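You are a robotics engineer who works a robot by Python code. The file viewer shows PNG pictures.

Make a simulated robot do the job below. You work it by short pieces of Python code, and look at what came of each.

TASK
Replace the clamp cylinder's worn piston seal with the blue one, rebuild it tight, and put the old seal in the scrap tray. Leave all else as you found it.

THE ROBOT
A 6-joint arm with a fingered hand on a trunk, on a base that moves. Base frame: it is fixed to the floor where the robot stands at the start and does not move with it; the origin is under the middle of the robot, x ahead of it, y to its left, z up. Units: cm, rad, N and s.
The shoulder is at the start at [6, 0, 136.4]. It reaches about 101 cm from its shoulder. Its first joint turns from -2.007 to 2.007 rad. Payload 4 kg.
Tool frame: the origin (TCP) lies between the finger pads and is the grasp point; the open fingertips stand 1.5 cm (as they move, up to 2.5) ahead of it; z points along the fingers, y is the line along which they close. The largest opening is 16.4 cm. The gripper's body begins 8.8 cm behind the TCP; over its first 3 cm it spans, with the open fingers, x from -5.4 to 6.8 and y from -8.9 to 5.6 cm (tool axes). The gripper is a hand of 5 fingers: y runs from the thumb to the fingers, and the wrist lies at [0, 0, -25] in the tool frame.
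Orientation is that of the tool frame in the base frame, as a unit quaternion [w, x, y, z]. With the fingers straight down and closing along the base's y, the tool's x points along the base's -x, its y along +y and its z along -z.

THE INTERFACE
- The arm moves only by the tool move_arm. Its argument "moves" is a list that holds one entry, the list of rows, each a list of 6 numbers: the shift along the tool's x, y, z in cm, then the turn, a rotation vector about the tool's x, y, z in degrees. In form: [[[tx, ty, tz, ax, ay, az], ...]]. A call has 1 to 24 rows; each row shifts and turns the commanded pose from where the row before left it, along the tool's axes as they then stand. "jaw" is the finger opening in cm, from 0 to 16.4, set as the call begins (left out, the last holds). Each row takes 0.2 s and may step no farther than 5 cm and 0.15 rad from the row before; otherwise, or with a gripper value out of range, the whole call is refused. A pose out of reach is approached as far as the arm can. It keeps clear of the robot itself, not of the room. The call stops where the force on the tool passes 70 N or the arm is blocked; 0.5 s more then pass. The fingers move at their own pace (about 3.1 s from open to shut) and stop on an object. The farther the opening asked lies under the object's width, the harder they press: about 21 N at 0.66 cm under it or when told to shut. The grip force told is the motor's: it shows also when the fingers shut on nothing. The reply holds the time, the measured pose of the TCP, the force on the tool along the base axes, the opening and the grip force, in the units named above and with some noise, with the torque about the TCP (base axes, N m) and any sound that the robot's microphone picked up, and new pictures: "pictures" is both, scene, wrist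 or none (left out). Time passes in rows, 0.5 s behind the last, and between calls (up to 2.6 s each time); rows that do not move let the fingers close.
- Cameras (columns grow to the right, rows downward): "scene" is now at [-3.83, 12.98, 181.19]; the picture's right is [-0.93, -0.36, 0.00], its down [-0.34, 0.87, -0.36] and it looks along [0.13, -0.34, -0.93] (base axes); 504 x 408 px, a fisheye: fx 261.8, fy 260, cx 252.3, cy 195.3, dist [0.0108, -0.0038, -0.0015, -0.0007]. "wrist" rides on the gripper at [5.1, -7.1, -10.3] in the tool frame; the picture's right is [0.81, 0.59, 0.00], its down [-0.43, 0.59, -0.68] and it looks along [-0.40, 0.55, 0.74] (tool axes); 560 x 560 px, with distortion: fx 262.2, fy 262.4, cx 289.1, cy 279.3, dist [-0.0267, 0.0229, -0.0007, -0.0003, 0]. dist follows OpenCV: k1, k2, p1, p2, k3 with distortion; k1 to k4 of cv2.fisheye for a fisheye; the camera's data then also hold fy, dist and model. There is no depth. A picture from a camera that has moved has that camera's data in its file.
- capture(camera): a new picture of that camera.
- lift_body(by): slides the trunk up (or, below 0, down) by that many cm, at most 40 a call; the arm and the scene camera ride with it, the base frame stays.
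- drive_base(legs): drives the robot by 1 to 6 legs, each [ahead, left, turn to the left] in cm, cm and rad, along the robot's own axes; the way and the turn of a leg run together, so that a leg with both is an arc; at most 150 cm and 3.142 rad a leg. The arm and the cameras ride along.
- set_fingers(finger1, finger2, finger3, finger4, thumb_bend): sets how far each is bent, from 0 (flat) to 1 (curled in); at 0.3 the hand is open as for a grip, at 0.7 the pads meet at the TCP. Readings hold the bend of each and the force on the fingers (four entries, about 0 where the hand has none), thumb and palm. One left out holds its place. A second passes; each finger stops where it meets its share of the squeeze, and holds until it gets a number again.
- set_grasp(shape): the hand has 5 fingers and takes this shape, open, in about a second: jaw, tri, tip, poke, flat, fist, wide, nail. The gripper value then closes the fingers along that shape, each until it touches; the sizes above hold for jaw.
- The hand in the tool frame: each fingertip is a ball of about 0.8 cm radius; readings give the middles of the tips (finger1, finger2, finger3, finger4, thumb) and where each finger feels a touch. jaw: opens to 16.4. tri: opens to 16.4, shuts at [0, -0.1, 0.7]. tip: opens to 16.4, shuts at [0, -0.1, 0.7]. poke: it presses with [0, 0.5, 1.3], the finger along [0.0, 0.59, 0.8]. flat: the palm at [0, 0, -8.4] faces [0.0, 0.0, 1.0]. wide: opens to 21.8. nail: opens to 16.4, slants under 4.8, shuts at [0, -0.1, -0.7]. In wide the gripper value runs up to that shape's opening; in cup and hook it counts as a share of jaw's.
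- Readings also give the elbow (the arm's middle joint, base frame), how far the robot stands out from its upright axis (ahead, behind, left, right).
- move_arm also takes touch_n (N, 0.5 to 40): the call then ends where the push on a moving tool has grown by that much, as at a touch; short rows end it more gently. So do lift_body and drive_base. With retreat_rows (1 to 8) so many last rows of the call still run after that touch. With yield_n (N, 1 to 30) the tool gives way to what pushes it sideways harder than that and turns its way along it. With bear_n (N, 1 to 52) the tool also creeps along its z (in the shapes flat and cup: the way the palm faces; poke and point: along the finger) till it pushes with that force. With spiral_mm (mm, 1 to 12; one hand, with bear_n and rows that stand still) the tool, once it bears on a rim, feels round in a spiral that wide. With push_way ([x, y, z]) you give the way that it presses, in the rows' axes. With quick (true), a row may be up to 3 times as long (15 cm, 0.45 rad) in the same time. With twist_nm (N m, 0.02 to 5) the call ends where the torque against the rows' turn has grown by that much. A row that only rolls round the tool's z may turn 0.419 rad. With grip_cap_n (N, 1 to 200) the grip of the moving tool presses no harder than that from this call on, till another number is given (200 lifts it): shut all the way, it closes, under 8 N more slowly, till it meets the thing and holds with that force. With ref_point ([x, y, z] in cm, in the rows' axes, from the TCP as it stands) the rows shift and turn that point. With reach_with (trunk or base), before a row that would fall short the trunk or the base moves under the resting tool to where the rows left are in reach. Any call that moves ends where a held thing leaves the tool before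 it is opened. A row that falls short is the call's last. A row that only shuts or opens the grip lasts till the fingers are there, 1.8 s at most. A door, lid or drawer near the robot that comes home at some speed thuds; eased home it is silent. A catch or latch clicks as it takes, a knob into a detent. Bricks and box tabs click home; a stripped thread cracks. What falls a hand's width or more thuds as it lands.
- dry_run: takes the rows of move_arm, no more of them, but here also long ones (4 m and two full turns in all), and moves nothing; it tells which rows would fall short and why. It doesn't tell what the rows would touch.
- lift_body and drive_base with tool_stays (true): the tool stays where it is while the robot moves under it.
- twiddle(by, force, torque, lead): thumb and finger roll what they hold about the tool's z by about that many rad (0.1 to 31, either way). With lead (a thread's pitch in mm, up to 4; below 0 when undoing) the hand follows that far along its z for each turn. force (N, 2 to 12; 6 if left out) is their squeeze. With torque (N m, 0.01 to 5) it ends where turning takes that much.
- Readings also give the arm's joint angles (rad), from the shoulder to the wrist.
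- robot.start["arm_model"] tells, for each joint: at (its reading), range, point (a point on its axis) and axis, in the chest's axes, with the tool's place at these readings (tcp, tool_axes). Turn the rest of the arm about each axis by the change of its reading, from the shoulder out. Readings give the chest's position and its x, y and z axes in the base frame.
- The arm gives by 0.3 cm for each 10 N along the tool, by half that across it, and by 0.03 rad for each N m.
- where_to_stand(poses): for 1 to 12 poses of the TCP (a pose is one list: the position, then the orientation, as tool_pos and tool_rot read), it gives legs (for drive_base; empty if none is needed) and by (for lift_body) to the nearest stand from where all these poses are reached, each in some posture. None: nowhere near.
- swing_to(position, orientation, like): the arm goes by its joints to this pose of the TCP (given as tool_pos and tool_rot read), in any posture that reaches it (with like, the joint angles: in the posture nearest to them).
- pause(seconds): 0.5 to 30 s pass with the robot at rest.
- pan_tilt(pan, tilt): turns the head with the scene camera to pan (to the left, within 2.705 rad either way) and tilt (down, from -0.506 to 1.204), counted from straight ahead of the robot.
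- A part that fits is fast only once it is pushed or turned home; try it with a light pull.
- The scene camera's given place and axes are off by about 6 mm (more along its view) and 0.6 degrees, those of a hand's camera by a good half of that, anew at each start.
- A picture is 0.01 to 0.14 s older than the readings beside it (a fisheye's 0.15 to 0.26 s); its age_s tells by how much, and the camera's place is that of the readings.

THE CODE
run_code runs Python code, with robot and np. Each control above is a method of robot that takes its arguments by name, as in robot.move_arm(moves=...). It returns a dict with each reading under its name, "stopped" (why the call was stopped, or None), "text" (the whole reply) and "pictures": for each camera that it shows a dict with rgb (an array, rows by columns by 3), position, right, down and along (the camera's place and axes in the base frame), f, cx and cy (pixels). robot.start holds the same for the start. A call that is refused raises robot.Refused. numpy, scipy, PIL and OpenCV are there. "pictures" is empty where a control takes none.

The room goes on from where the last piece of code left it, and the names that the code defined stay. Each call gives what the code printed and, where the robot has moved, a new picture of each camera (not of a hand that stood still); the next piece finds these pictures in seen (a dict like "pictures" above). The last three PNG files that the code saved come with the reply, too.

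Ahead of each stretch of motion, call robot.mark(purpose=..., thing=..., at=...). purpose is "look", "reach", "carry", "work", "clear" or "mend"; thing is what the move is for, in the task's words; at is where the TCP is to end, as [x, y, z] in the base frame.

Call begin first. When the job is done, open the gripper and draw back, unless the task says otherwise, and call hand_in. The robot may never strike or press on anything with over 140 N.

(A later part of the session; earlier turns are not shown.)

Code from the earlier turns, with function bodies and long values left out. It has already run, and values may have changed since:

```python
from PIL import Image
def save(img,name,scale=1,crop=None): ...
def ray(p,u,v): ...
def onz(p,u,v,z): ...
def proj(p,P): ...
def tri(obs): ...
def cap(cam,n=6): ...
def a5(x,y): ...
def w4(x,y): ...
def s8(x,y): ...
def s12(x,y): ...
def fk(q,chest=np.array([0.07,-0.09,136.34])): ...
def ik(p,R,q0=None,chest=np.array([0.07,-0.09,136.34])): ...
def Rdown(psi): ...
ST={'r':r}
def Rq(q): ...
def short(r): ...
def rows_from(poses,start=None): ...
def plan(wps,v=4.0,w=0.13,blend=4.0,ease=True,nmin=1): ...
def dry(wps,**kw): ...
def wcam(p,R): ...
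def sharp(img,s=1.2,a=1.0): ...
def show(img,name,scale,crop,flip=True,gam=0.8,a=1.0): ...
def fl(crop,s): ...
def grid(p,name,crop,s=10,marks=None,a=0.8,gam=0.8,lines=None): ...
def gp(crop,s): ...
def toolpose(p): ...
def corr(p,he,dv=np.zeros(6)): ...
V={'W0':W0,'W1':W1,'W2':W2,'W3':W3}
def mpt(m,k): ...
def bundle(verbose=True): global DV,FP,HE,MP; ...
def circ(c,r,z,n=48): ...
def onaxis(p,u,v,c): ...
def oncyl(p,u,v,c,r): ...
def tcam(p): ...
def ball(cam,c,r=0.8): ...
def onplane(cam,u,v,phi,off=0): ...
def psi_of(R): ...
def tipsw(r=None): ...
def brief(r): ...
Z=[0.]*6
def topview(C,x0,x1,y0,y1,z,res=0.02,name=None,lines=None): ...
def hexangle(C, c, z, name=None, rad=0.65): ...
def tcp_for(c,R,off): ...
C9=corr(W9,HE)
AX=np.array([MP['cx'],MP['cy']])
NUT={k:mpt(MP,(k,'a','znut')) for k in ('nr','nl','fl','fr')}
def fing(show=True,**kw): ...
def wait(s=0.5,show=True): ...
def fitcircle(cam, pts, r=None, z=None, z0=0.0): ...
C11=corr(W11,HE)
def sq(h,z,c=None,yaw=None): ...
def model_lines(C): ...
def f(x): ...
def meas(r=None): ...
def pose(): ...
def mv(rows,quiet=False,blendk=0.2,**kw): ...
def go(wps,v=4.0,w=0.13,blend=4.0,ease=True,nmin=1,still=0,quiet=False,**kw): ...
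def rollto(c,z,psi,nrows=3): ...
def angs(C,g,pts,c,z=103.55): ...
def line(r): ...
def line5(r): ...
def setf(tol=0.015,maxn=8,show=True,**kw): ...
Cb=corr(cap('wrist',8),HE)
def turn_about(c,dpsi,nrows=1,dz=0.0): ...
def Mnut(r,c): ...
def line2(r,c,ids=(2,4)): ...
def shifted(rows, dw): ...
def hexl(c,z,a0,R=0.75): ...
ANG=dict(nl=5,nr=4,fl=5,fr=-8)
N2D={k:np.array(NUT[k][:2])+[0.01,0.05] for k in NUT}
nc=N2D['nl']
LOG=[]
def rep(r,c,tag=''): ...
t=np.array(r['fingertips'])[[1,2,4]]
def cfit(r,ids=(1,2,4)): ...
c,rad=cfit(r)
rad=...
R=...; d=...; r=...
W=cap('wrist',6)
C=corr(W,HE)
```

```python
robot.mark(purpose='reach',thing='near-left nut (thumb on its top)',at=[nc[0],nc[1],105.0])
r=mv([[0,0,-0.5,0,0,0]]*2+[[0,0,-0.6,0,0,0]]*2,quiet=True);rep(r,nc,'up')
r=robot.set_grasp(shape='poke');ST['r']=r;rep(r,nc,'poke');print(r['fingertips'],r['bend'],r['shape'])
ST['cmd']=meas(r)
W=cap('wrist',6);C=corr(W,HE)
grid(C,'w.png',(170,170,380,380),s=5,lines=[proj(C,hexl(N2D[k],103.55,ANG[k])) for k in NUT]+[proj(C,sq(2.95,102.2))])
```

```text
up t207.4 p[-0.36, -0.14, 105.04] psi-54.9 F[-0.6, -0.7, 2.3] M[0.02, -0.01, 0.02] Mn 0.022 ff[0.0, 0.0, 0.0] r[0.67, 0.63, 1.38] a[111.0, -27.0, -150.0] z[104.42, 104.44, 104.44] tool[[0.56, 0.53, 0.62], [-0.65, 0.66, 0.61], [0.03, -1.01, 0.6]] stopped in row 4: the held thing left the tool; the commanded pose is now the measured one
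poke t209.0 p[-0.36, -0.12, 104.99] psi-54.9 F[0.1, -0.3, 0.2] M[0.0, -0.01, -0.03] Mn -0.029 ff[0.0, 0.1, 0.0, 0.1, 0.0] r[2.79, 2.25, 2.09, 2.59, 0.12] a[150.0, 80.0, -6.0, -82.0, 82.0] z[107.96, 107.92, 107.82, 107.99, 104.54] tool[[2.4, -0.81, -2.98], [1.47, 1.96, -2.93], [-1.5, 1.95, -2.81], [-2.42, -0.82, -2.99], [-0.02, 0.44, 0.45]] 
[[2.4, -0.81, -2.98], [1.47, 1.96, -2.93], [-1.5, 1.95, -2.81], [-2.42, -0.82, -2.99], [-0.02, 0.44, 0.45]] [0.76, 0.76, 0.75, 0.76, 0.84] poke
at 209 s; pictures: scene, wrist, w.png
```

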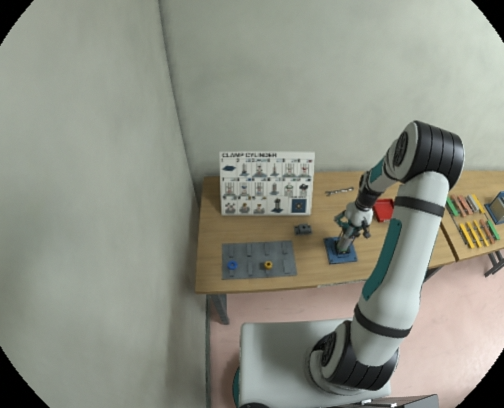

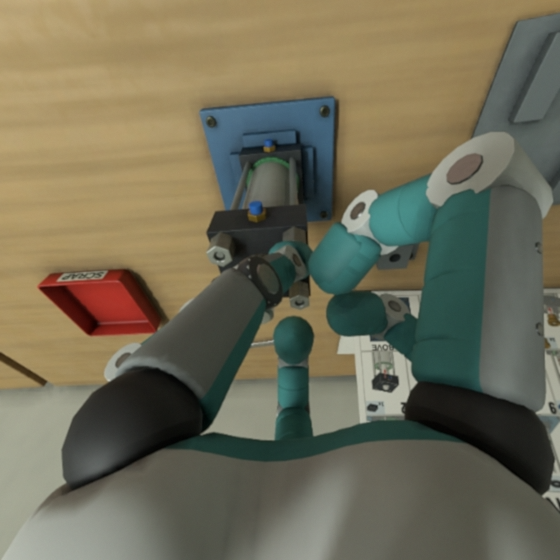

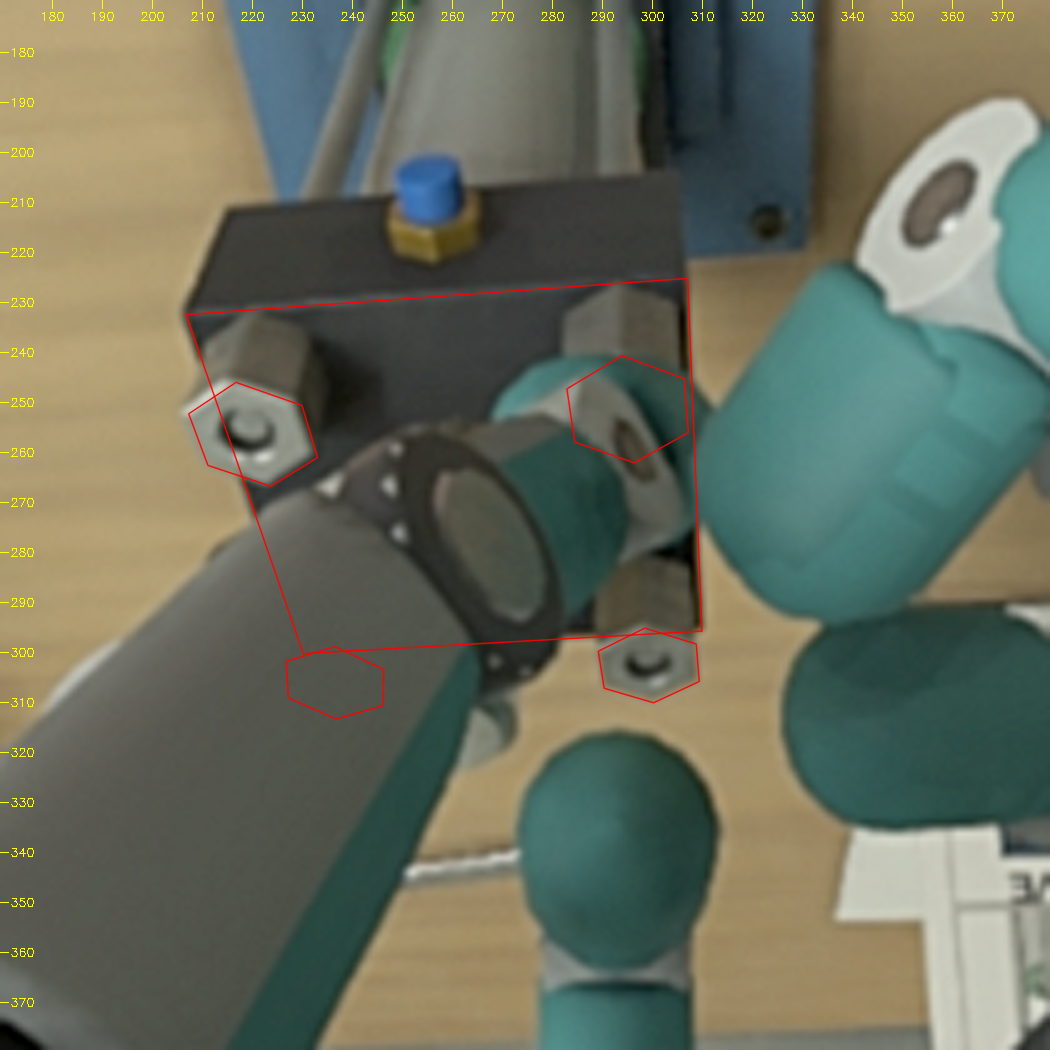

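```python
def rept(r,c,tag='',i=4):
    p,R=meas(r);t=np.array(r['fingertips']);tw=p+t@R.T;F=np.array(r.get('mean force',r['force']))
    T=r.get('touch') or [None]*5;s=''
    for j in range(5):
        if T[j] is not None and len(np.ravel(T[j]))==3:
            w=p+R@np.array(T[j]);s+=f" touch{j+1}{np.round(w-[c[0],c[1],0],2).tolist()}"
    LOG.append((tag,r))
    print(f"{tag} t{r['time_s']} p{np.round(p-[c[0],c[1],0],2).tolist()} psi{psi_of(R):.1f} F{np.round(F,1).tolist()} M{r['moment']} Mn {Mnut(r,c)} ff{r['finger forces']} tip{np.round(tw[i]-[c[0],c[1],0],2).tolist()} tool{t[i].tolist()}{s} {r['stopped'] or ''}")
    return tw[i],F
robot.mark(purpose='work',thing='near-left nut (press and spin with the thumb)',at=[nc[0]-0.36,nc[1]-0.2,104.7])
p,R=meas();d=R.T@np.array([0,-0.08,-0.15])
r=mv([list(d)+[0,0,0],[0,0,0.15,0,0,0],[0,0,0.2,0,0,0],[0,0,0.2,0,0,0],Z,Z],quiet=True);tw,F=rept(r,nc,'dn')
for i in range(3):
    r=mv([[0,0,0.15,0,0,0],[0,0,0.15,0,0,0],Z,Z],quiet=True);tw,F=rept(r,nc,'dn')
    if F[2]>36 or np.hypot(*(tw[:2]-nc))>0.45 or r['stopped']: break
```

```text
dn t210.7 p[-0.26, -0.15, 104.89] psi-54.9 F[-3.3, -1.1, 14.9] M[0.0, 0.02, 0.01] Mn 0.008 ff[0.0, 0.0, 0.0, 0.1, 15.5, 0.0] tip[-0.03, -0.07, 104.29] tool[-0.06, 0.23, 0.6] touch5[-0.24, -0.0, 103.39] 
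dn t212.0 p[-0.42, -0.12, 104.95] psi-55.0 F[-4.6, -0.4, 22.5] M[0.04, 0.03, -0.03] Mn -0.034 ff[0.0, 0.0, 0.1, 0.0, 21.6, 0.1] tip[-0.25, -0.01, 104.48] tool[-0.01, 0.2, 0.47] touch5[-0.2, 0.03, 103.47] 
dn t213.3 p[-0.32, -0.08, 104.96] psi-55.0 F[-5.6, -1.2, 29.2] M[0.07, 0.04, -0.01] Mn -0.01 ff[0.0, 0.0, 0.0, 0.0, 30.0, 0.0] tip[-0.07, 0.09, 104.42] tool[0.0, 0.29, 0.54] touch5[-0.2, 0.12, 103.46] 
dn t214.5 p[-0.39, -0.22, 104.7] psi-55.0 F[-5.0, 0.1, 32.6] M[0.07, 0.02, -0.02] Mn -0.031 ff[0.0, 0.1, 0.0, 0.0, 31.7, 0.1] tip[-0.15, -0.1, 104.34] tool[-0.04, 0.26, 0.36] touch5[-0.25, -0.03, 103.48]
at 215 s; pictures: scene, wrist
```

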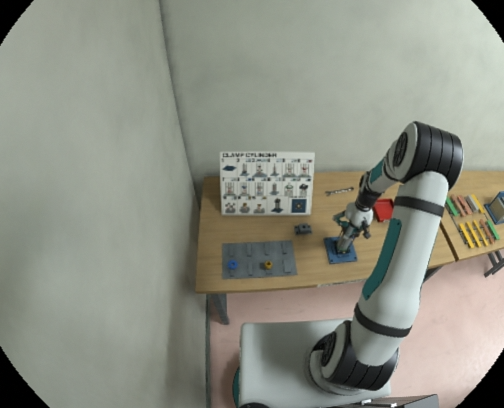

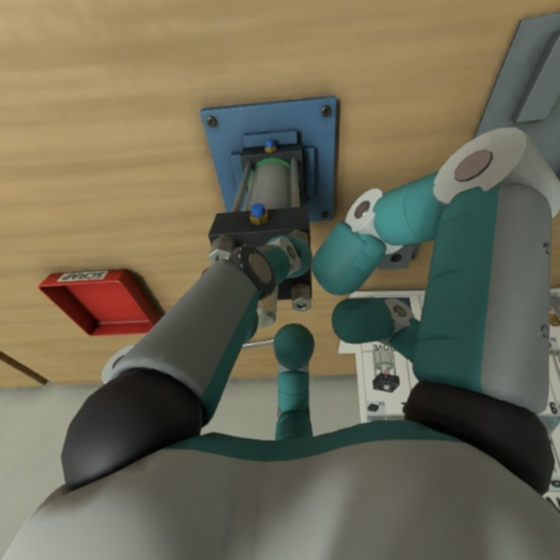

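```python
for i in range(2):
    r=mv([[0,0,0,0,0,-6]]*2+[Z,Z,Z],quiet=True);tw,F=rept(r,nc,'tw')
    if r['stopped']: break
W=cap('wrist',6);C=corr(W,HE)
grid(C,'w.png',(170,170,380,380),s=5,lines=[proj(C,hexl(N2D[k],z,ANG[k])) for k in NUT for z in (102.2,)]+[proj(C,sq(2.95,102.2))])
```

```text
tw t216.0 p[-0.41, -0.22, 104.8] psi-43.1 F[-4.4, 0.2, 32.8] M[0.08, 0.04, -0.03] Mn -0.04 ff[0.0, 0.0, 0.1, 0.1, 35.9, 0.0] tip[-0.18, -0.05, 104.39] tool[-0.05, 0.28, 0.41] touch5[-0.21, 0.09, 103.37] 
tw t217.2 p[-0.14, -0.11, 104.89] psi-31.1 F[-3.3, 1.2, 33.2] M[0.15, 0.13, 0.01] Mn 0.005 ff[0.1, 0.0, 0.0, 0.0, 34.3, 0.1] tip[-0.04, -0.05, 104.41] tool[-0.05, 0.1, 0.48] touch5[-0.25, 0.33, 103.56]
at 217 s; pictures: scene, wrist, w.png
```

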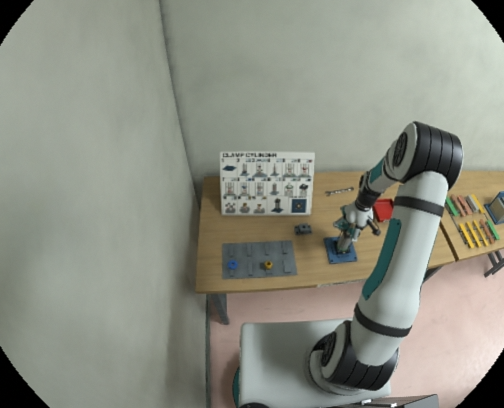

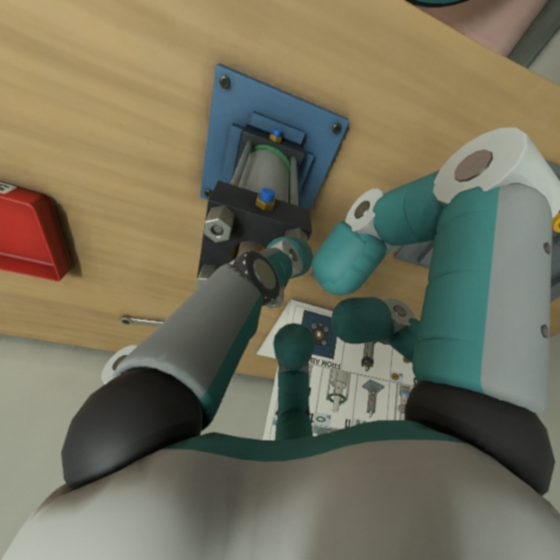

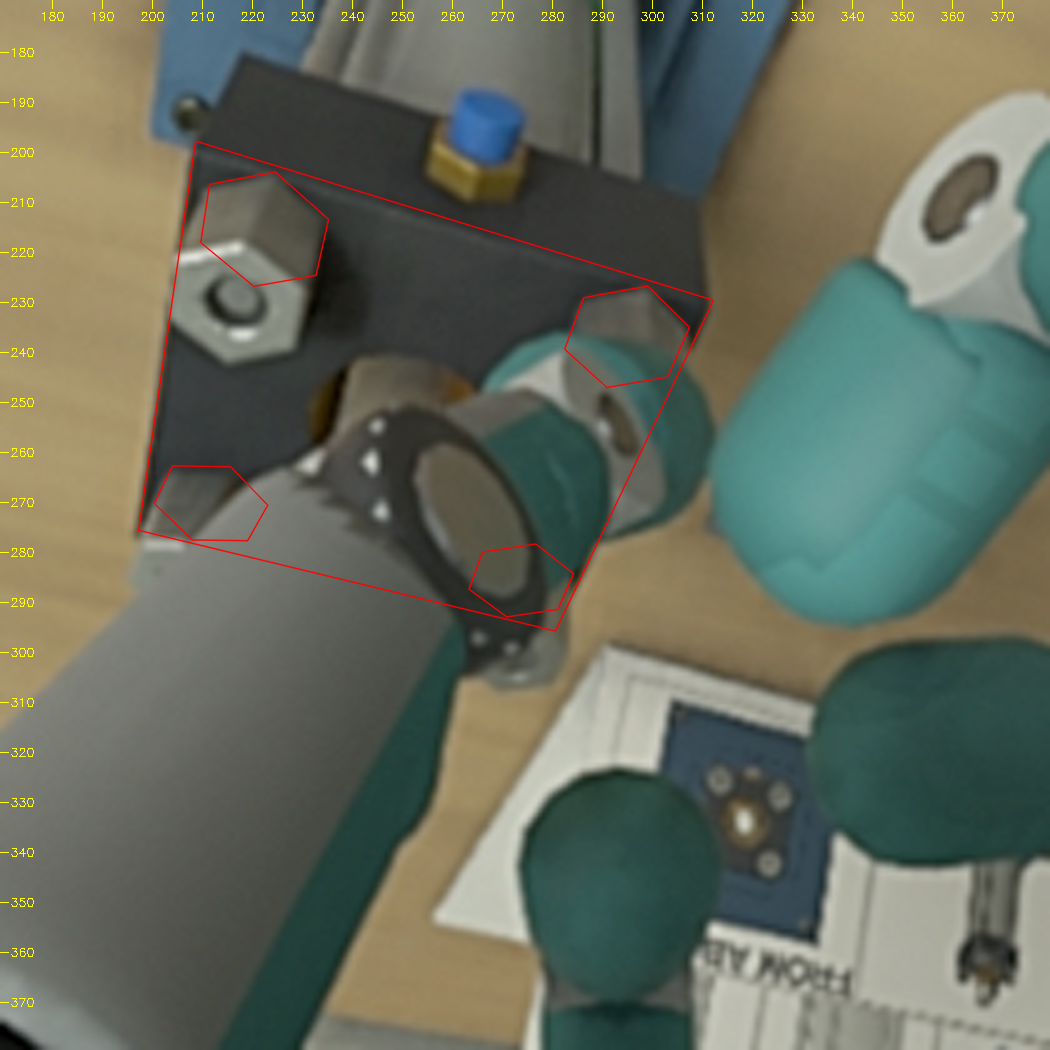

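```python
r=mv([[0,0,0,0,0,-15]]*2,quiet=True,bear_n=32,twist_nm=0.06);tw,F=rept(r,nc,'tw');print(r['text'].splitlines()[-3:])
W=cap('wrist',6);C=corr(W,HE)
grid(C,'w.png',(170,170,380,380),s=5,lines=[proj(C,hexl(N2D[k],z,ANG[k])) for k in NUT for z in (102.2,)]+[proj(C,sq(2.95,102.2))])
```

```text
tw t218.1 p[-0.02, -0.1, 104.7] psi-1.1 F[-0.3, 1.3, 36.7] M[0.11, 0.01, -0.04] Mn -0.041 ff[0.0, 0.0, 0.1, 0.1, 36.5, 0.0] tip[0.01, 0.23, 104.26] tool[-0.02, 0.33, 0.44] touch5[0.04, 0.29, 103.38] 
['chest axes: [[1.0, 0.0, 0.001], [0.0, 1.0, -0.001], [-0.001, 0.001, 1.0]]', 'head pan, tilt: [-0.002, 0.848]', 'stops so far: 1, the hardest at 90 N']
at 218 s; pictures: scene, wrist, w.png
```

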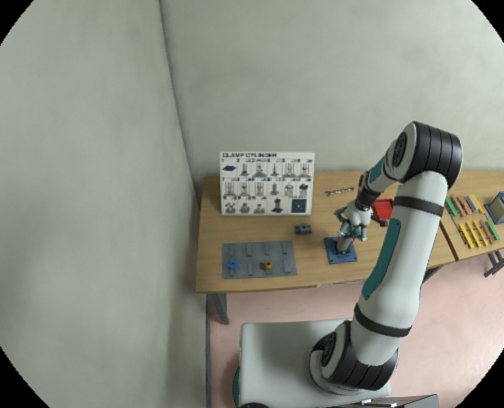

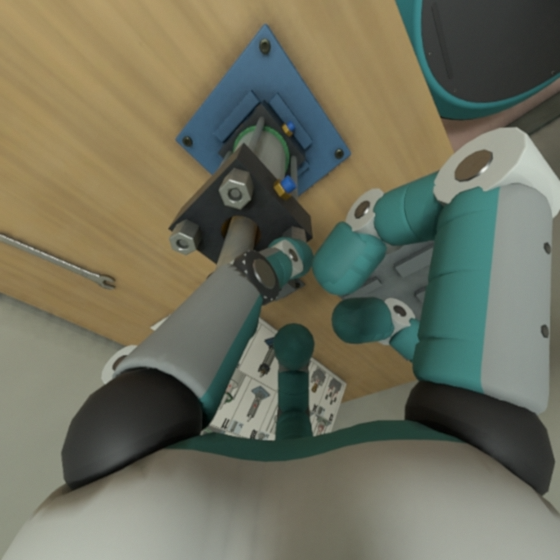

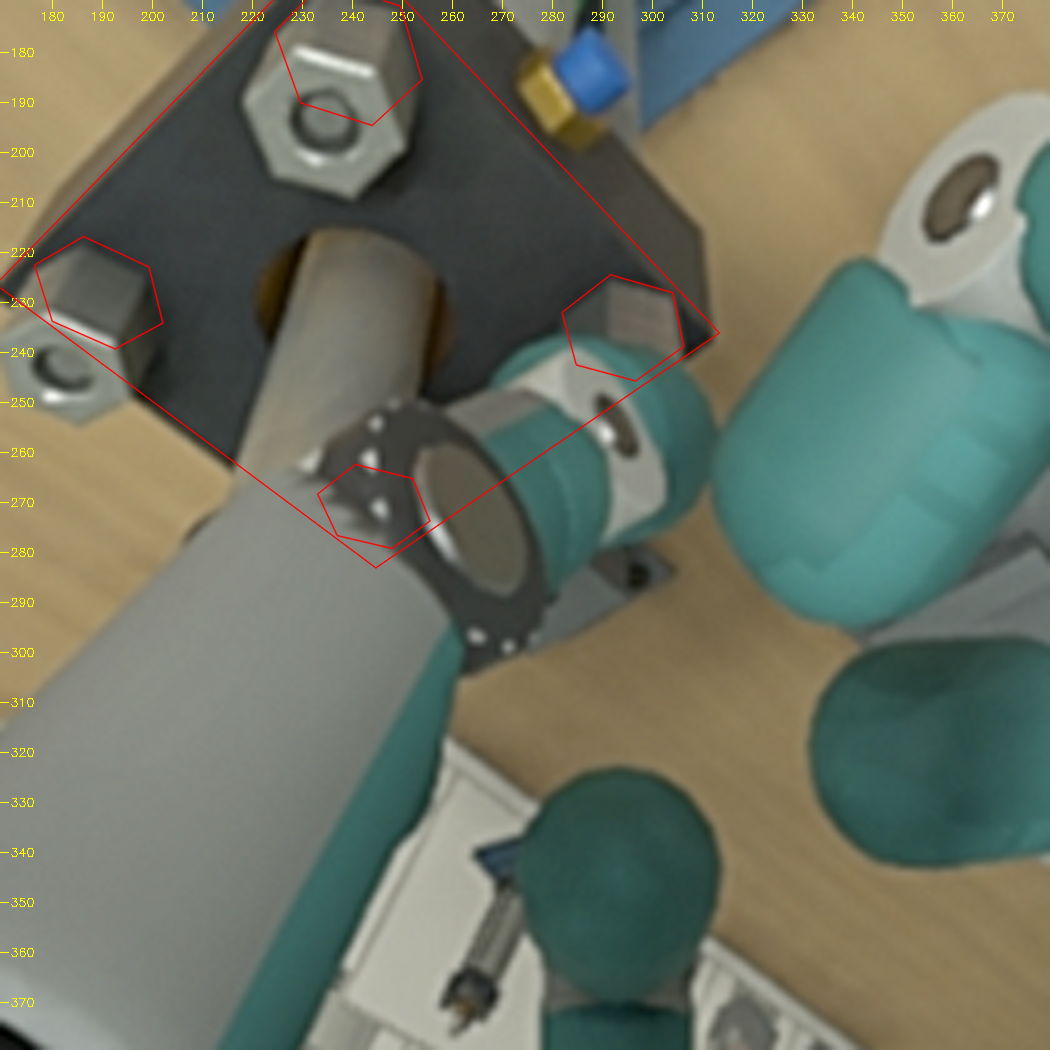

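```python
a=grid(C,None,(200,190,290,280),s=7,gam=0.6)
q=proj(Cb,np.array([[AX[0],AX[1],102.2]]))[0].astype(int);b=grid(Cb,None,(q[0]-45,q[1]-45,q[0]+45,q[1]+45),s=7,gam=0.6)
q=proj(C11,np.array([[49.0,12.9,88]]))[0].astype(int);print(q);c_=grid(C11,None,(q[0]-45,q[1]-45,q[0]+45,q[1]+45),s=7)
q=proj(C9,np.array([[AX[0],AX[1],103]]))[0].astype(int);d_=grid(C9,None,(q[0]-45,q[1]-45,q[0]+45,q[1]+45),s=7)
Image.fromarray(np.vstack([np.hstack([a,b]),np.hstack([c_,d_])])).save('b.png')
im=grid(V['W1'],None,(270,30,490,145),s=6);Image.fromarray(im[::-1,::-1]).save('card.png')
```

```text
[281 189]
at 218 s; pictures: b.png, card.png
```

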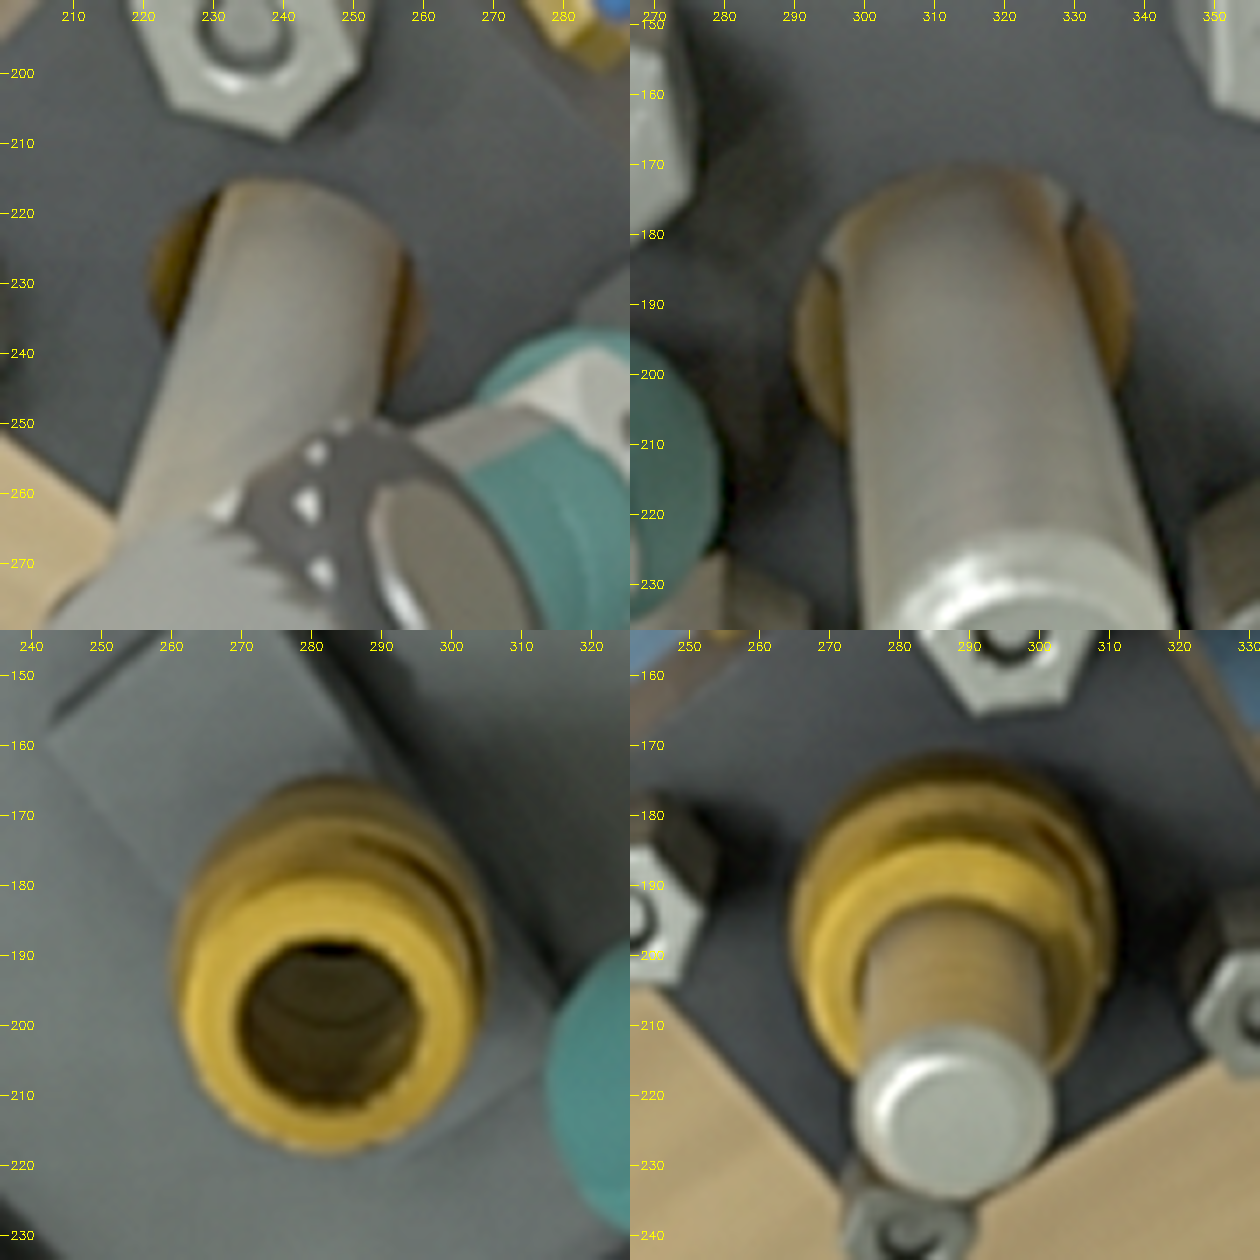

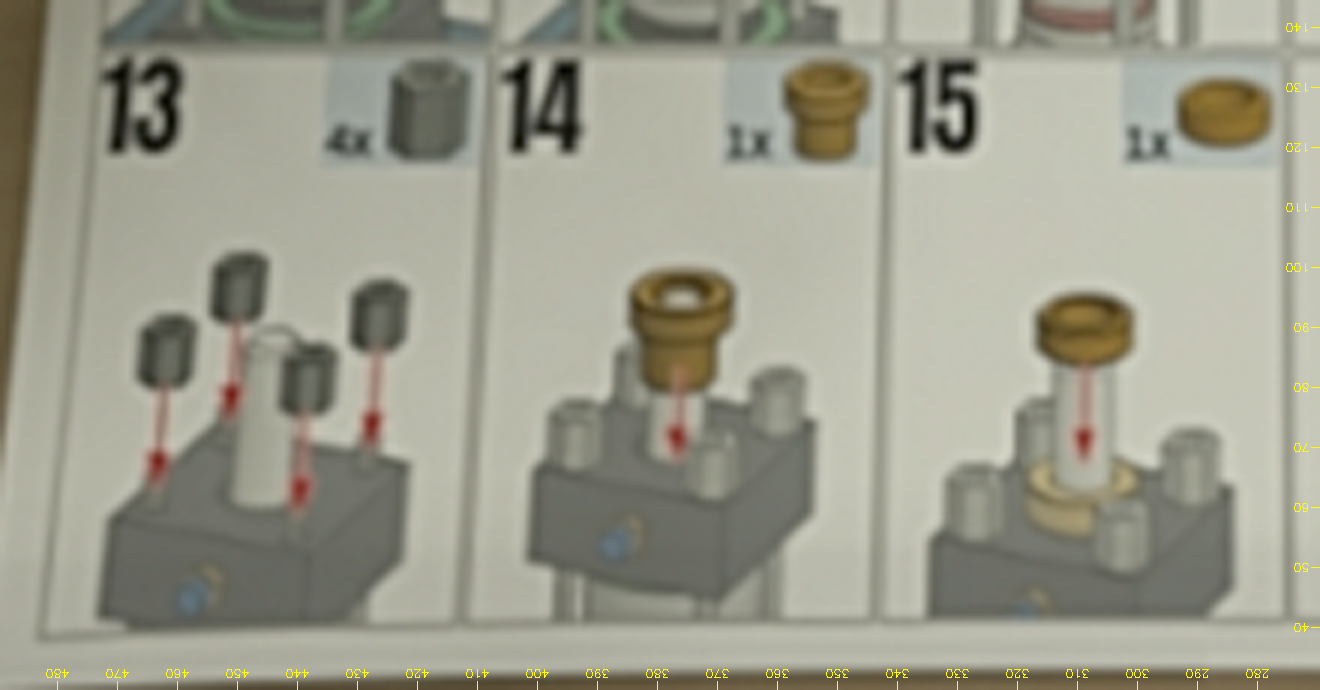

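```python
robot.mark(purpose='work',thing='near-left nut (feel the friction)',at=[nc[0]+0.45,nc[1]-0.5,104.95])
r=mv([[0,0,-0.3,0,0,0]]*2+[Z]*4,quiet=True,bear_n=4);tw,F=rept(r,nc,'light')
for i in range(3):
    p,R=meas();d=R.T@np.array([0.75,-0.66,0])*0.11
    r=mv([list(d)+[0,0,0]]*2+[Z]*4,quiet=True,bear_n=4);tw,F=rept(r,nc,'drag');print('  ratio',np.hypot(*F[:2])/F[2],r['force'])
    if r['stopped']: break
```

```text
light t219.8 p[-0.3, -0.45, 104.38] psi-1.1 F[-0.0, -0.6, 1.7] M[-0.02, 0.04, -0.01] Mn -0.008 ff[0.0, 0.1, 0.0, 0.1, 2.0, 0.1] tip[-0.22, -0.66, 103.49] tool[-0.08, -0.21, 0.89] touch5[-0.4, -0.06, 103.63] 
drag t221.2 p[-0.26, -0.33, 104.17] psi-1.0 F[-0.1, -2.2, 1.7] M[-0.01, -0.1, -0.01] Mn -0.005 ff[0.0, 0.1, 0.1, 2.6, 2.1, 0.1] tip[-0.21, -0.19, 103.58] tool[-0.04, 0.14, 0.59] touch4[2.51, -1.1, 106.58] touch5[-0.37, 0.29, 103.52] 
  ratio 1.2920064598391487 [0.3, -2.8, 3.6]
drag t222.9 p[0.04, -0.46, 104.07] psi-1.1 F[-0.4, -2.2, 3.5] M[-0.01, -0.1, -0.04] Mn -0.043 ff[0.0, 0.0, 0.0, 3.1, 1.4, 0.0] tip[0.02, -0.47, 103.51] tool[0.02, -0.01, 0.56] touch4[2.7, -1.23, 106.46] touch5[-0.03, 0.17, 103.49] 
  ratio 0.6321997481328445 [0.4, -2.3, 3.8]
drag t224.3 p[0.22, -0.72, 104.12] psi-1.1 F[-0.5, -2.0, 3.3] M[-0.04, -0.06, -0.02] Mn -0.028 ff[0.0, 0.0, 0.0, 3.0, 1.0, 0.1] tip[0.2, -0.73, 103.56] tool[0.02, -0.01, 0.56] touch4[2.76, -1.44, 106.58] touch5[0.16, -0.07, 103.51] 
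  ratio 0.6406527699010852 [-1.0, -2.3, 2.6]
at 224 s; pictures: scene, wrist
```

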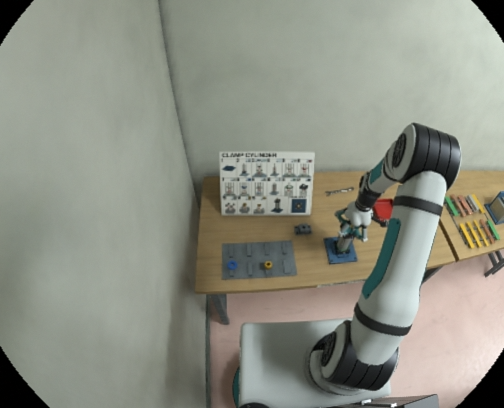

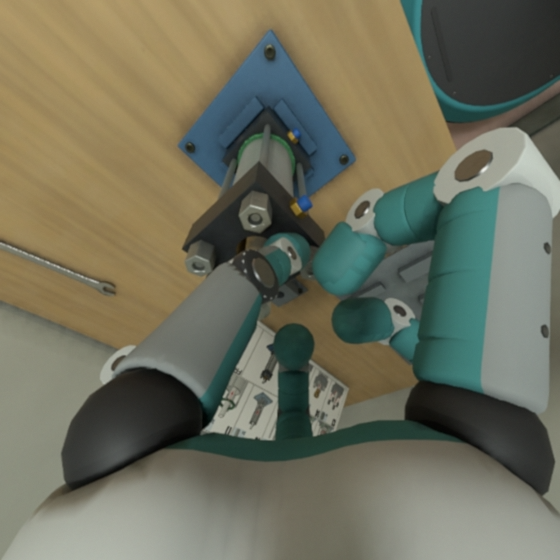

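```python
W=cap('wrist',6);C=corr(W,HE)
grid(C,'w.png',(150,90,380,350),s=4,lines=[proj(C,hexl(N2D[k],z,ANG[k])) for k in NUT for z in (103.55,)]+[proj(C,sq(2.95,102.2)),proj(C,circ(AX,2.65,88.9))])
```

```text
at 224 s; pictures: w.png
```

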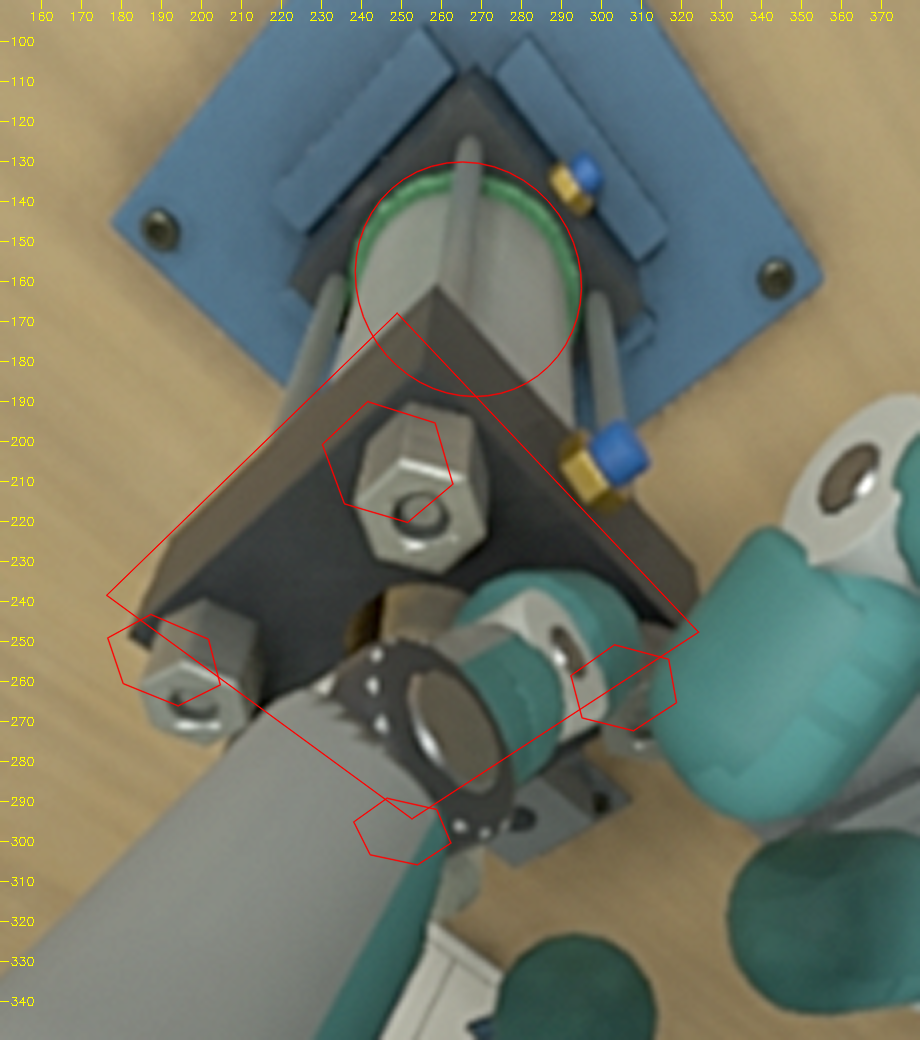

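```python
p,R=meas();ST['cmd']=(p,R)
robot.mark(purpose='mend',thing='clamp cylinder (let it back upright)',at=[p[0],p[1]-0.75,p[2]+0.2])
r=go([(p+[0,-0.75,0.2],R)],v=0.2,quiet=True);rept(r,nc,'back')
nc=N2D['nr'].copy()
def U(a): return np.array([np.cos(np.radians(a)),np.sin(np.radians(a))])
tipxy=nc+0.82*U(274)+0.15*U(4)
R2=Rdown(-41.4);tgt=np.array([*tipxy,104.85])-R2@np.array([0,0.25,0.5])
robot.mark(purpose='reach',thing='near-right nut',at=list(tgt))
p,R=pose()
r=go([(np.array([p[0]-0.2,p[1]-0.5,105.5]),R),(tgt,R2)],v=1.5,blend=1.0,still=2,quiet=True);rept(r,nc,'hover')
W=cap('wrist',8);C=corr(W,HE)
grid(C,'w.png',(220,170,420,340),s=5,lines=[proj(C,hexl(N2D[k],z,ANG[k])) for k in NUT for z in (103.55,)]+[proj(C,sq(2.95,102.2)),proj(C,hexl(N2D['nr'],102.2,4))])
```

```text
back t225.7 p[0.13, -1.23, 104.1] psi-1.1 F[0.6, -0.7, 0.3] M[0.0, -0.02, 0.03] Mn 0.036 ff[0.0, 0.0, 0.0, 0.0, 1.2, 0.1] tip[0.15, -1.27, 103.45] tool[-0.02, -0.04, 0.65] touch5[0.0, -0.65, 103.49] 
hover t227.8 p[0.11, -0.94, 105.15] psi-41.1 F[-0.1, 0.1, 0.2] M[0.01, -0.01, -0.02] Mn -0.021 ff[0.0, 0.1, 0.0, 0.0, 0.1, 0.0] tip[0.1, -0.98, 104.5] tool[-0.02, -0.04, 0.65]
at 228 s; pictures: scene, wrist, w.png
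```

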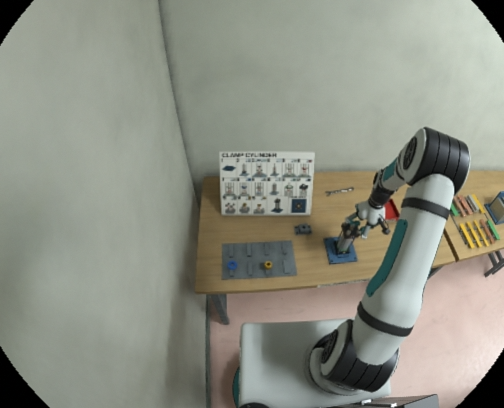

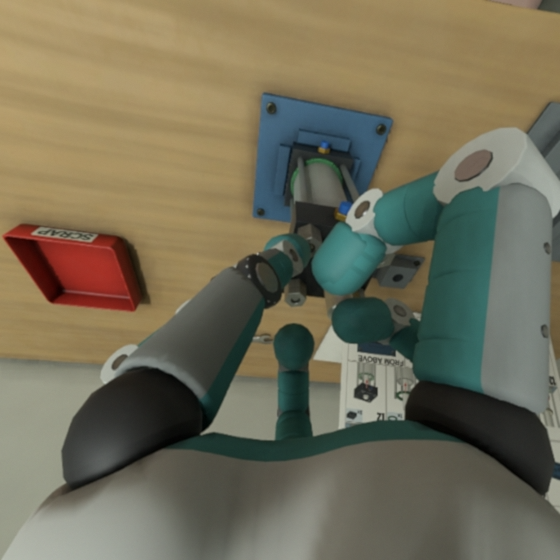

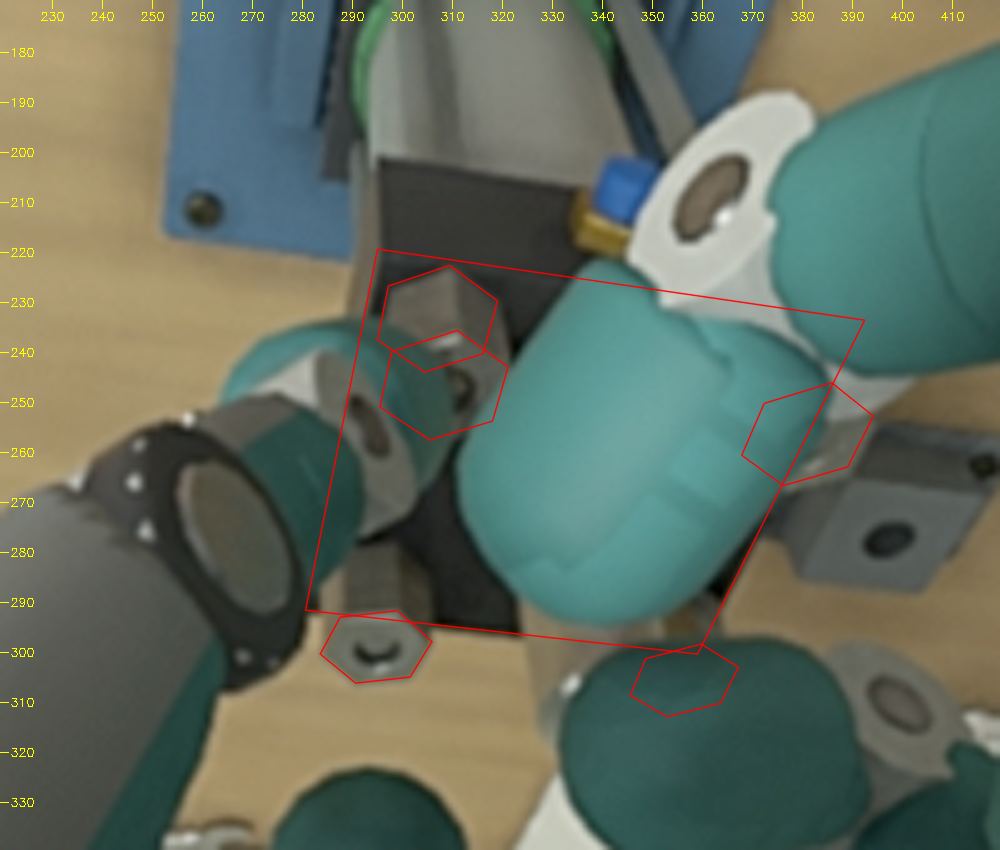

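```python
def shift(dw,n=2,still=3,**kw):
    p,R=meas();d=R.T@np.array(dw,float)/n
    return mv([list(d)+[0,0,0]]*n+[Z]*still,quiet=True,**kw)
u=U(48.6);un=U(48.6+90)
def hv(r):
    F=np.array(r.get('mean force',r['force']));return -F[:2]@u,-F[:2]@un,F[2]
robot.mark(purpose='work',thing='near-right nut (loosen)',at=[nc[0]+0.3,nc[1]-0.6,104.8])
r=shift([0.1,0.24,-0.05],n=1,still=0)
r=shift([0.03,0.03,-0.45],n=3);tw,F=rept(r,nc,'dn');print('   H,side,V',np.round(hv(r),1))
def load(Vt,ratio,r,maxd=0.45):
    H,Sd,Vv=hv(r)
    d=np.array([*(u*(ratio*Vt-H)*0.018+un*(0-Sd)*0.012),-(Vt-Vv)*0.033])
    n=np.linalg.norm(d)
    if n>maxd: d*=maxd/n
    r=shift(d,n=2);tw,F=rept(r,nc,'ld');print('   H,side,V',np.round(hv(r),1),'step',np.round(d,2))
    return r,tw
r,tw=load(18,0.33,r)
if tw[2]>104.0: r,tw=load(28,0.33,r)
```

```text
dn t230.1 p[0.13, -0.55, 105.08] psi-40.7 F[-2.2, -2.0, 9.2] M[0.0, 0.02, 0.04] Mn 0.026 ff[0.0, 0.0, 0.1, 0.0, 10.1, 0.1] tip[0.24, -0.46, 104.5] tool[-0.03, 0.14, 0.58] touch5[-0.02, -0.49, 103.58] 
   H,side,V [ 2.9 -0.3  9.2]
ld t231.2 p[0.13, -0.72, 104.93] psi-40.7 F[-3.5, -2.6, 14.6] M[0.01, 0.08, 0.0] Mn -0.029 ff[0.0, 0.1, 0.0, 0.1, 15.1, 0.0] tip[0.24, -0.63, 104.35] tool[-0.03, 0.14, 0.58] touch5[0.08, -0.49, 103.35] 
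   H,side,V [ 4.3 -0.9 14.6] step [ 0.03  0.04 -0.29]
ld t232.7 p[0.15, -0.71, 104.95] psi-40.7 F[-5.7, -4.6, 24.4] M[-0.01, 0.14, 0.01] Mn -0.037 ff[0.0, 0.0, 0.0, 0.0, 25.4, 0.1] tip[0.26, -0.62, 104.37] tool[-0.03, 0.14, 0.58] touch5[0.02, -0.41, 103.41] 
   H,side,V [ 7.2 -1.2 24.4] step [ 0.05  0.07 -0.44]
at 233 s; pictures: scene, wrist
```

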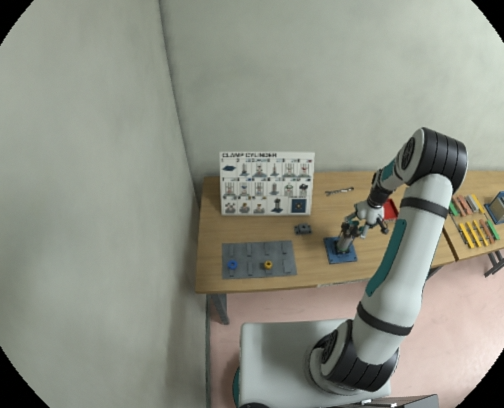

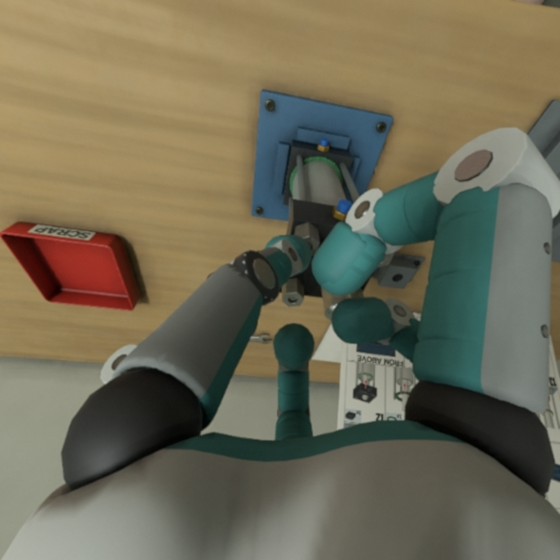

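```python
W=cap('wrist',10);C=corr(W,HE)
p,R=meas();tw=p+np.array(ST['r']['fingertips'])@R.T
def sil(C,c,rad):
    v=c-C['position'];d=np.linalg.norm(v);v/=d;a=np.cross(v,[0,0,1.]);a/=np.linalg.norm(a);b=np.cross(v,a)
    t=np.linspace(0,2*np.pi,40);return proj(C,c+rad*(np.outer(np.cos(t),a)+np.outer(np.sin(t),b)))
grid(C,'w.png',(240,205,350,360),s=8,lines=[proj(C,hexl(N2D[k],z,ANG[k])) for k in ('nr','fr') for z in (103.55,)]+[proj(C,hexl(N2D['nr'],102.2,4)),sil(C,tw[4],0.8),sil(C,tw[2],0.8)])
```

```text
at 233 s; pictures: w.png
```

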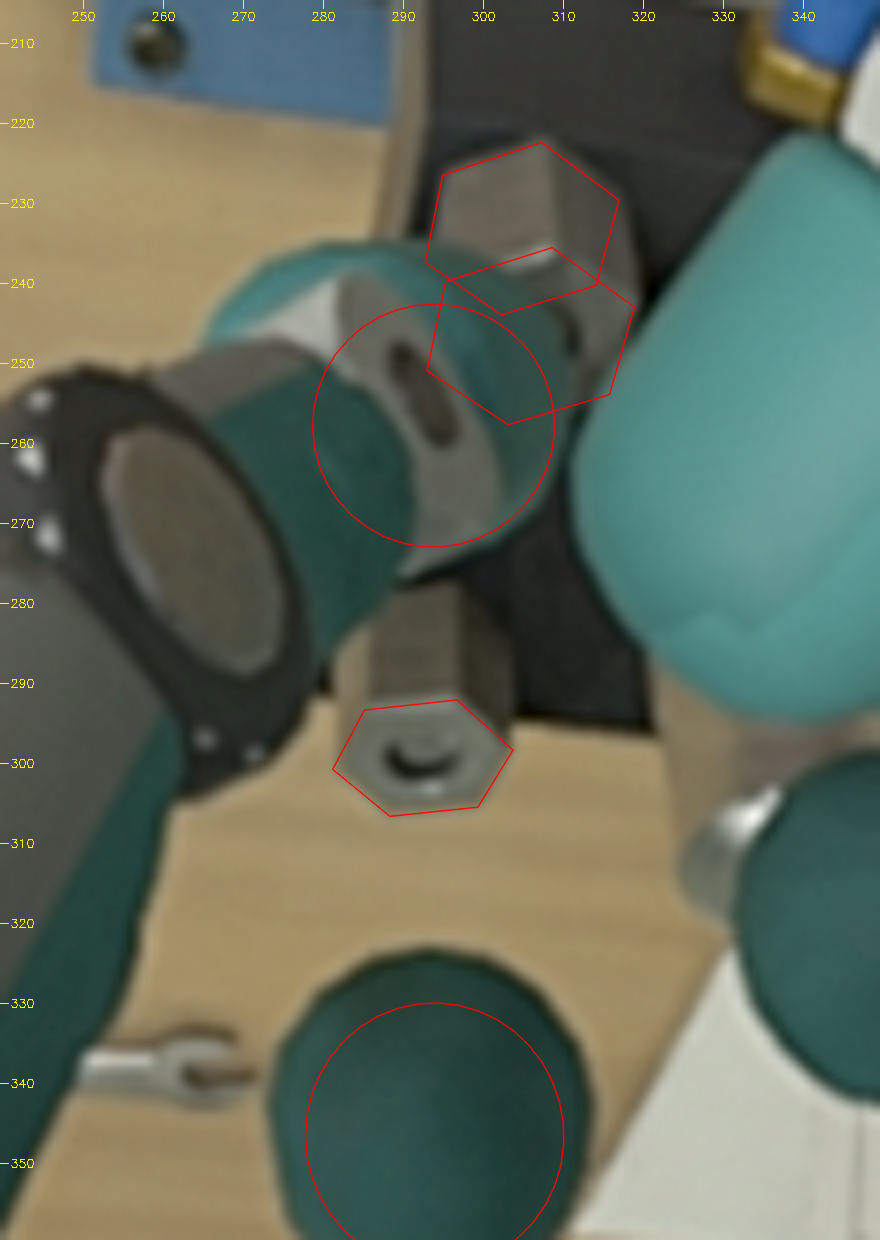

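```python
def cpt(r,c,zc=103.55):
    p,R=meas(r);F=np.array(r['force']);M=np.array(r['moment'])*100;rz=zc-p[2]
    ry=(M[0]+rz*F[1])/F[2];rx=(rz*F[0]-M[1])/F[2];return np.round(p[:2]+[rx,ry]-c,2)
for i in range(3):
    r=shift([*(u*0.07),0],n=1,still=3);tw,F=rept(r,nc,'push');h=hv(r);print('   H,side,V',np.round(h,1),'ratio',round(h[0]/h[2],2),'contact',cpt(r,nc))
```

```text
push t233.9 p[0.34, -0.69, 105.03] psi-40.7 F[-5.1, -2.9, 25.4] M[0.02, 0.15, 0.02] Mn -0.025 ff[0.0, 0.0, 0.0, 0.1, 25.3, 0.0] tip[0.38, -0.64, 104.38] tool[0.0, 0.07, 0.65] touch5[0.14, -0.49, 103.5] 
   H,side,V [ 5.6 -1.9 25.4] ratio 0.22 contact [ 0.05 -0.45]
push t235.2 p[0.25, -0.48, 105.07] psi-41.0 F[-4.9, -2.4, 25.9] M[-0.04, 0.14, -0.02] Mn -0.049 ff[0.1, 0.0, 0.1, 0.1, 25.5, 0.0] tip[0.23, -0.5, 104.37] tool[0.0, -0.03, 0.7] touch5[0.01, -0.41, 103.44] 
   H,side,V [ 5.  -2.1 25.9] ratio 0.19 contact [ 0.01 -0.4 ]
push t236.5 p[0.36, -0.52, 105.14] psi-41.0 F[-5.0, -3.0, 24.9] M[-0.02, 0.17, 0.02] Mn -0.017 ff[0.0, 0.1, 0.1, 0.1, 26.1, 0.0] tip[0.22, -0.7, 104.4] tool[-0.01, -0.23, 0.74] touch5[-0.03, -0.52, 103.59] 
   H,side,V [ 5.6 -1.8 24.9] ratio 0.22 contact [-0.03 -0.53]
at 236 s; pictures: scene, wrist
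```

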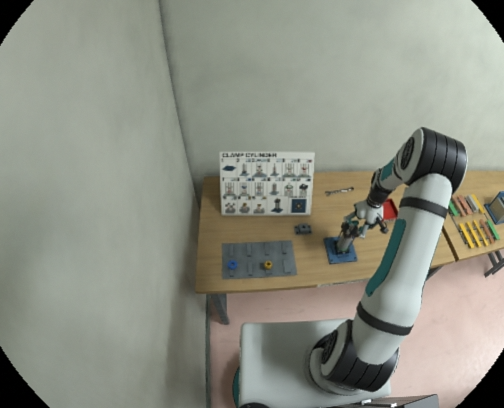

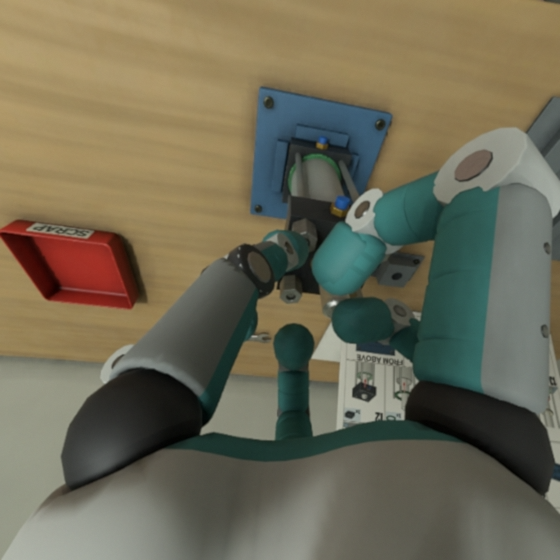

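```python
for i in range(4):
    r=shift([*(u*0.12),0],n=1,still=3);tw,F=rept(r,nc,'push');h=hv(r);print('   H,side,V',np.round(h,1),'ratio',round(h[0]/h[2],2),'contact',cpt(r,nc),r['bend'])
    if h[0]/h[2]>0.45 or r['stopped']: break
```

```text
push t237.8 p[0.36, -0.52, 105.18] psi-41.0 F[-5.5, -3.3, 26.4] M[-0.03, 0.2, 0.0] Mn -0.04 ff[0.1, 0.0, 0.0, 0.0, 26.3, 0.0] tip[0.26, -0.66, 104.46] tool[-0.02, -0.17, 0.72] touch5[0.03, -0.49, 103.54] 
   H,side,V [ 6.1 -1.9 26.4] ratio 0.23 contact [-0.14 -0.46] [0.75, 0.75, 0.75, 0.76, 0.83]
push t239.1 p[0.38, -0.5, 105.19] psi-41.0 F[-5.8, -5.4, 25.7] M[-0.06, 0.17, 0.02] Mn -0.03 ff[0.0, 0.0, 0.0, 0.1, 26.2, 0.0] tip[0.28, -0.64, 104.47] tool[-0.02, -0.17, 0.72] touch5[0.05, -0.5, 103.6] 
   H,side,V [ 7.9 -0.8 25.7] ratio 0.31 contact [ 0.11 -0.36] [0.75, 0.75, 0.75, 0.76, 0.82]
push t240.2 p[0.43, -0.6, 105.01] psi-41.0 F[-6.7, -7.0, 26.1] M[-0.12, 0.17, 0.02] Mn -0.05 ff[0.0, 0.0, 0.0, 0.1, 27.7, 0.1] tip[0.42, -0.6, 104.29] tool[0.01, -0.01, 0.72] touch5[0.18, -0.53, 103.43] 
   H,side,V [ 9.7 -0.4 26.1] ratio 0.37 contact [ 0.17 -0.68] [0.75, 0.75, 0.75, 0.76, 0.84]
push t241.3 p[0.48, -0.55, 105.06] psi-41.6 F[-7.3, -7.3, 26.4] M[-0.12, 0.19, 0.02] Mn -0.055 ff[0.0, 0.1, 0.0, 0.1, 28.3, 0.0] tip[0.41, -0.61, 104.4] tool[0.01, -0.09, 0.66] touch5[0.2, -0.56, 103.5] 
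   H,side,V [10.3 -0.7 26.4] ratio 0.39 contact [ 0.18 -0.56] [0.75, 0.75, 0.75, 0.76, 0.82]
at 241 s; pictures: scene, wrist
```

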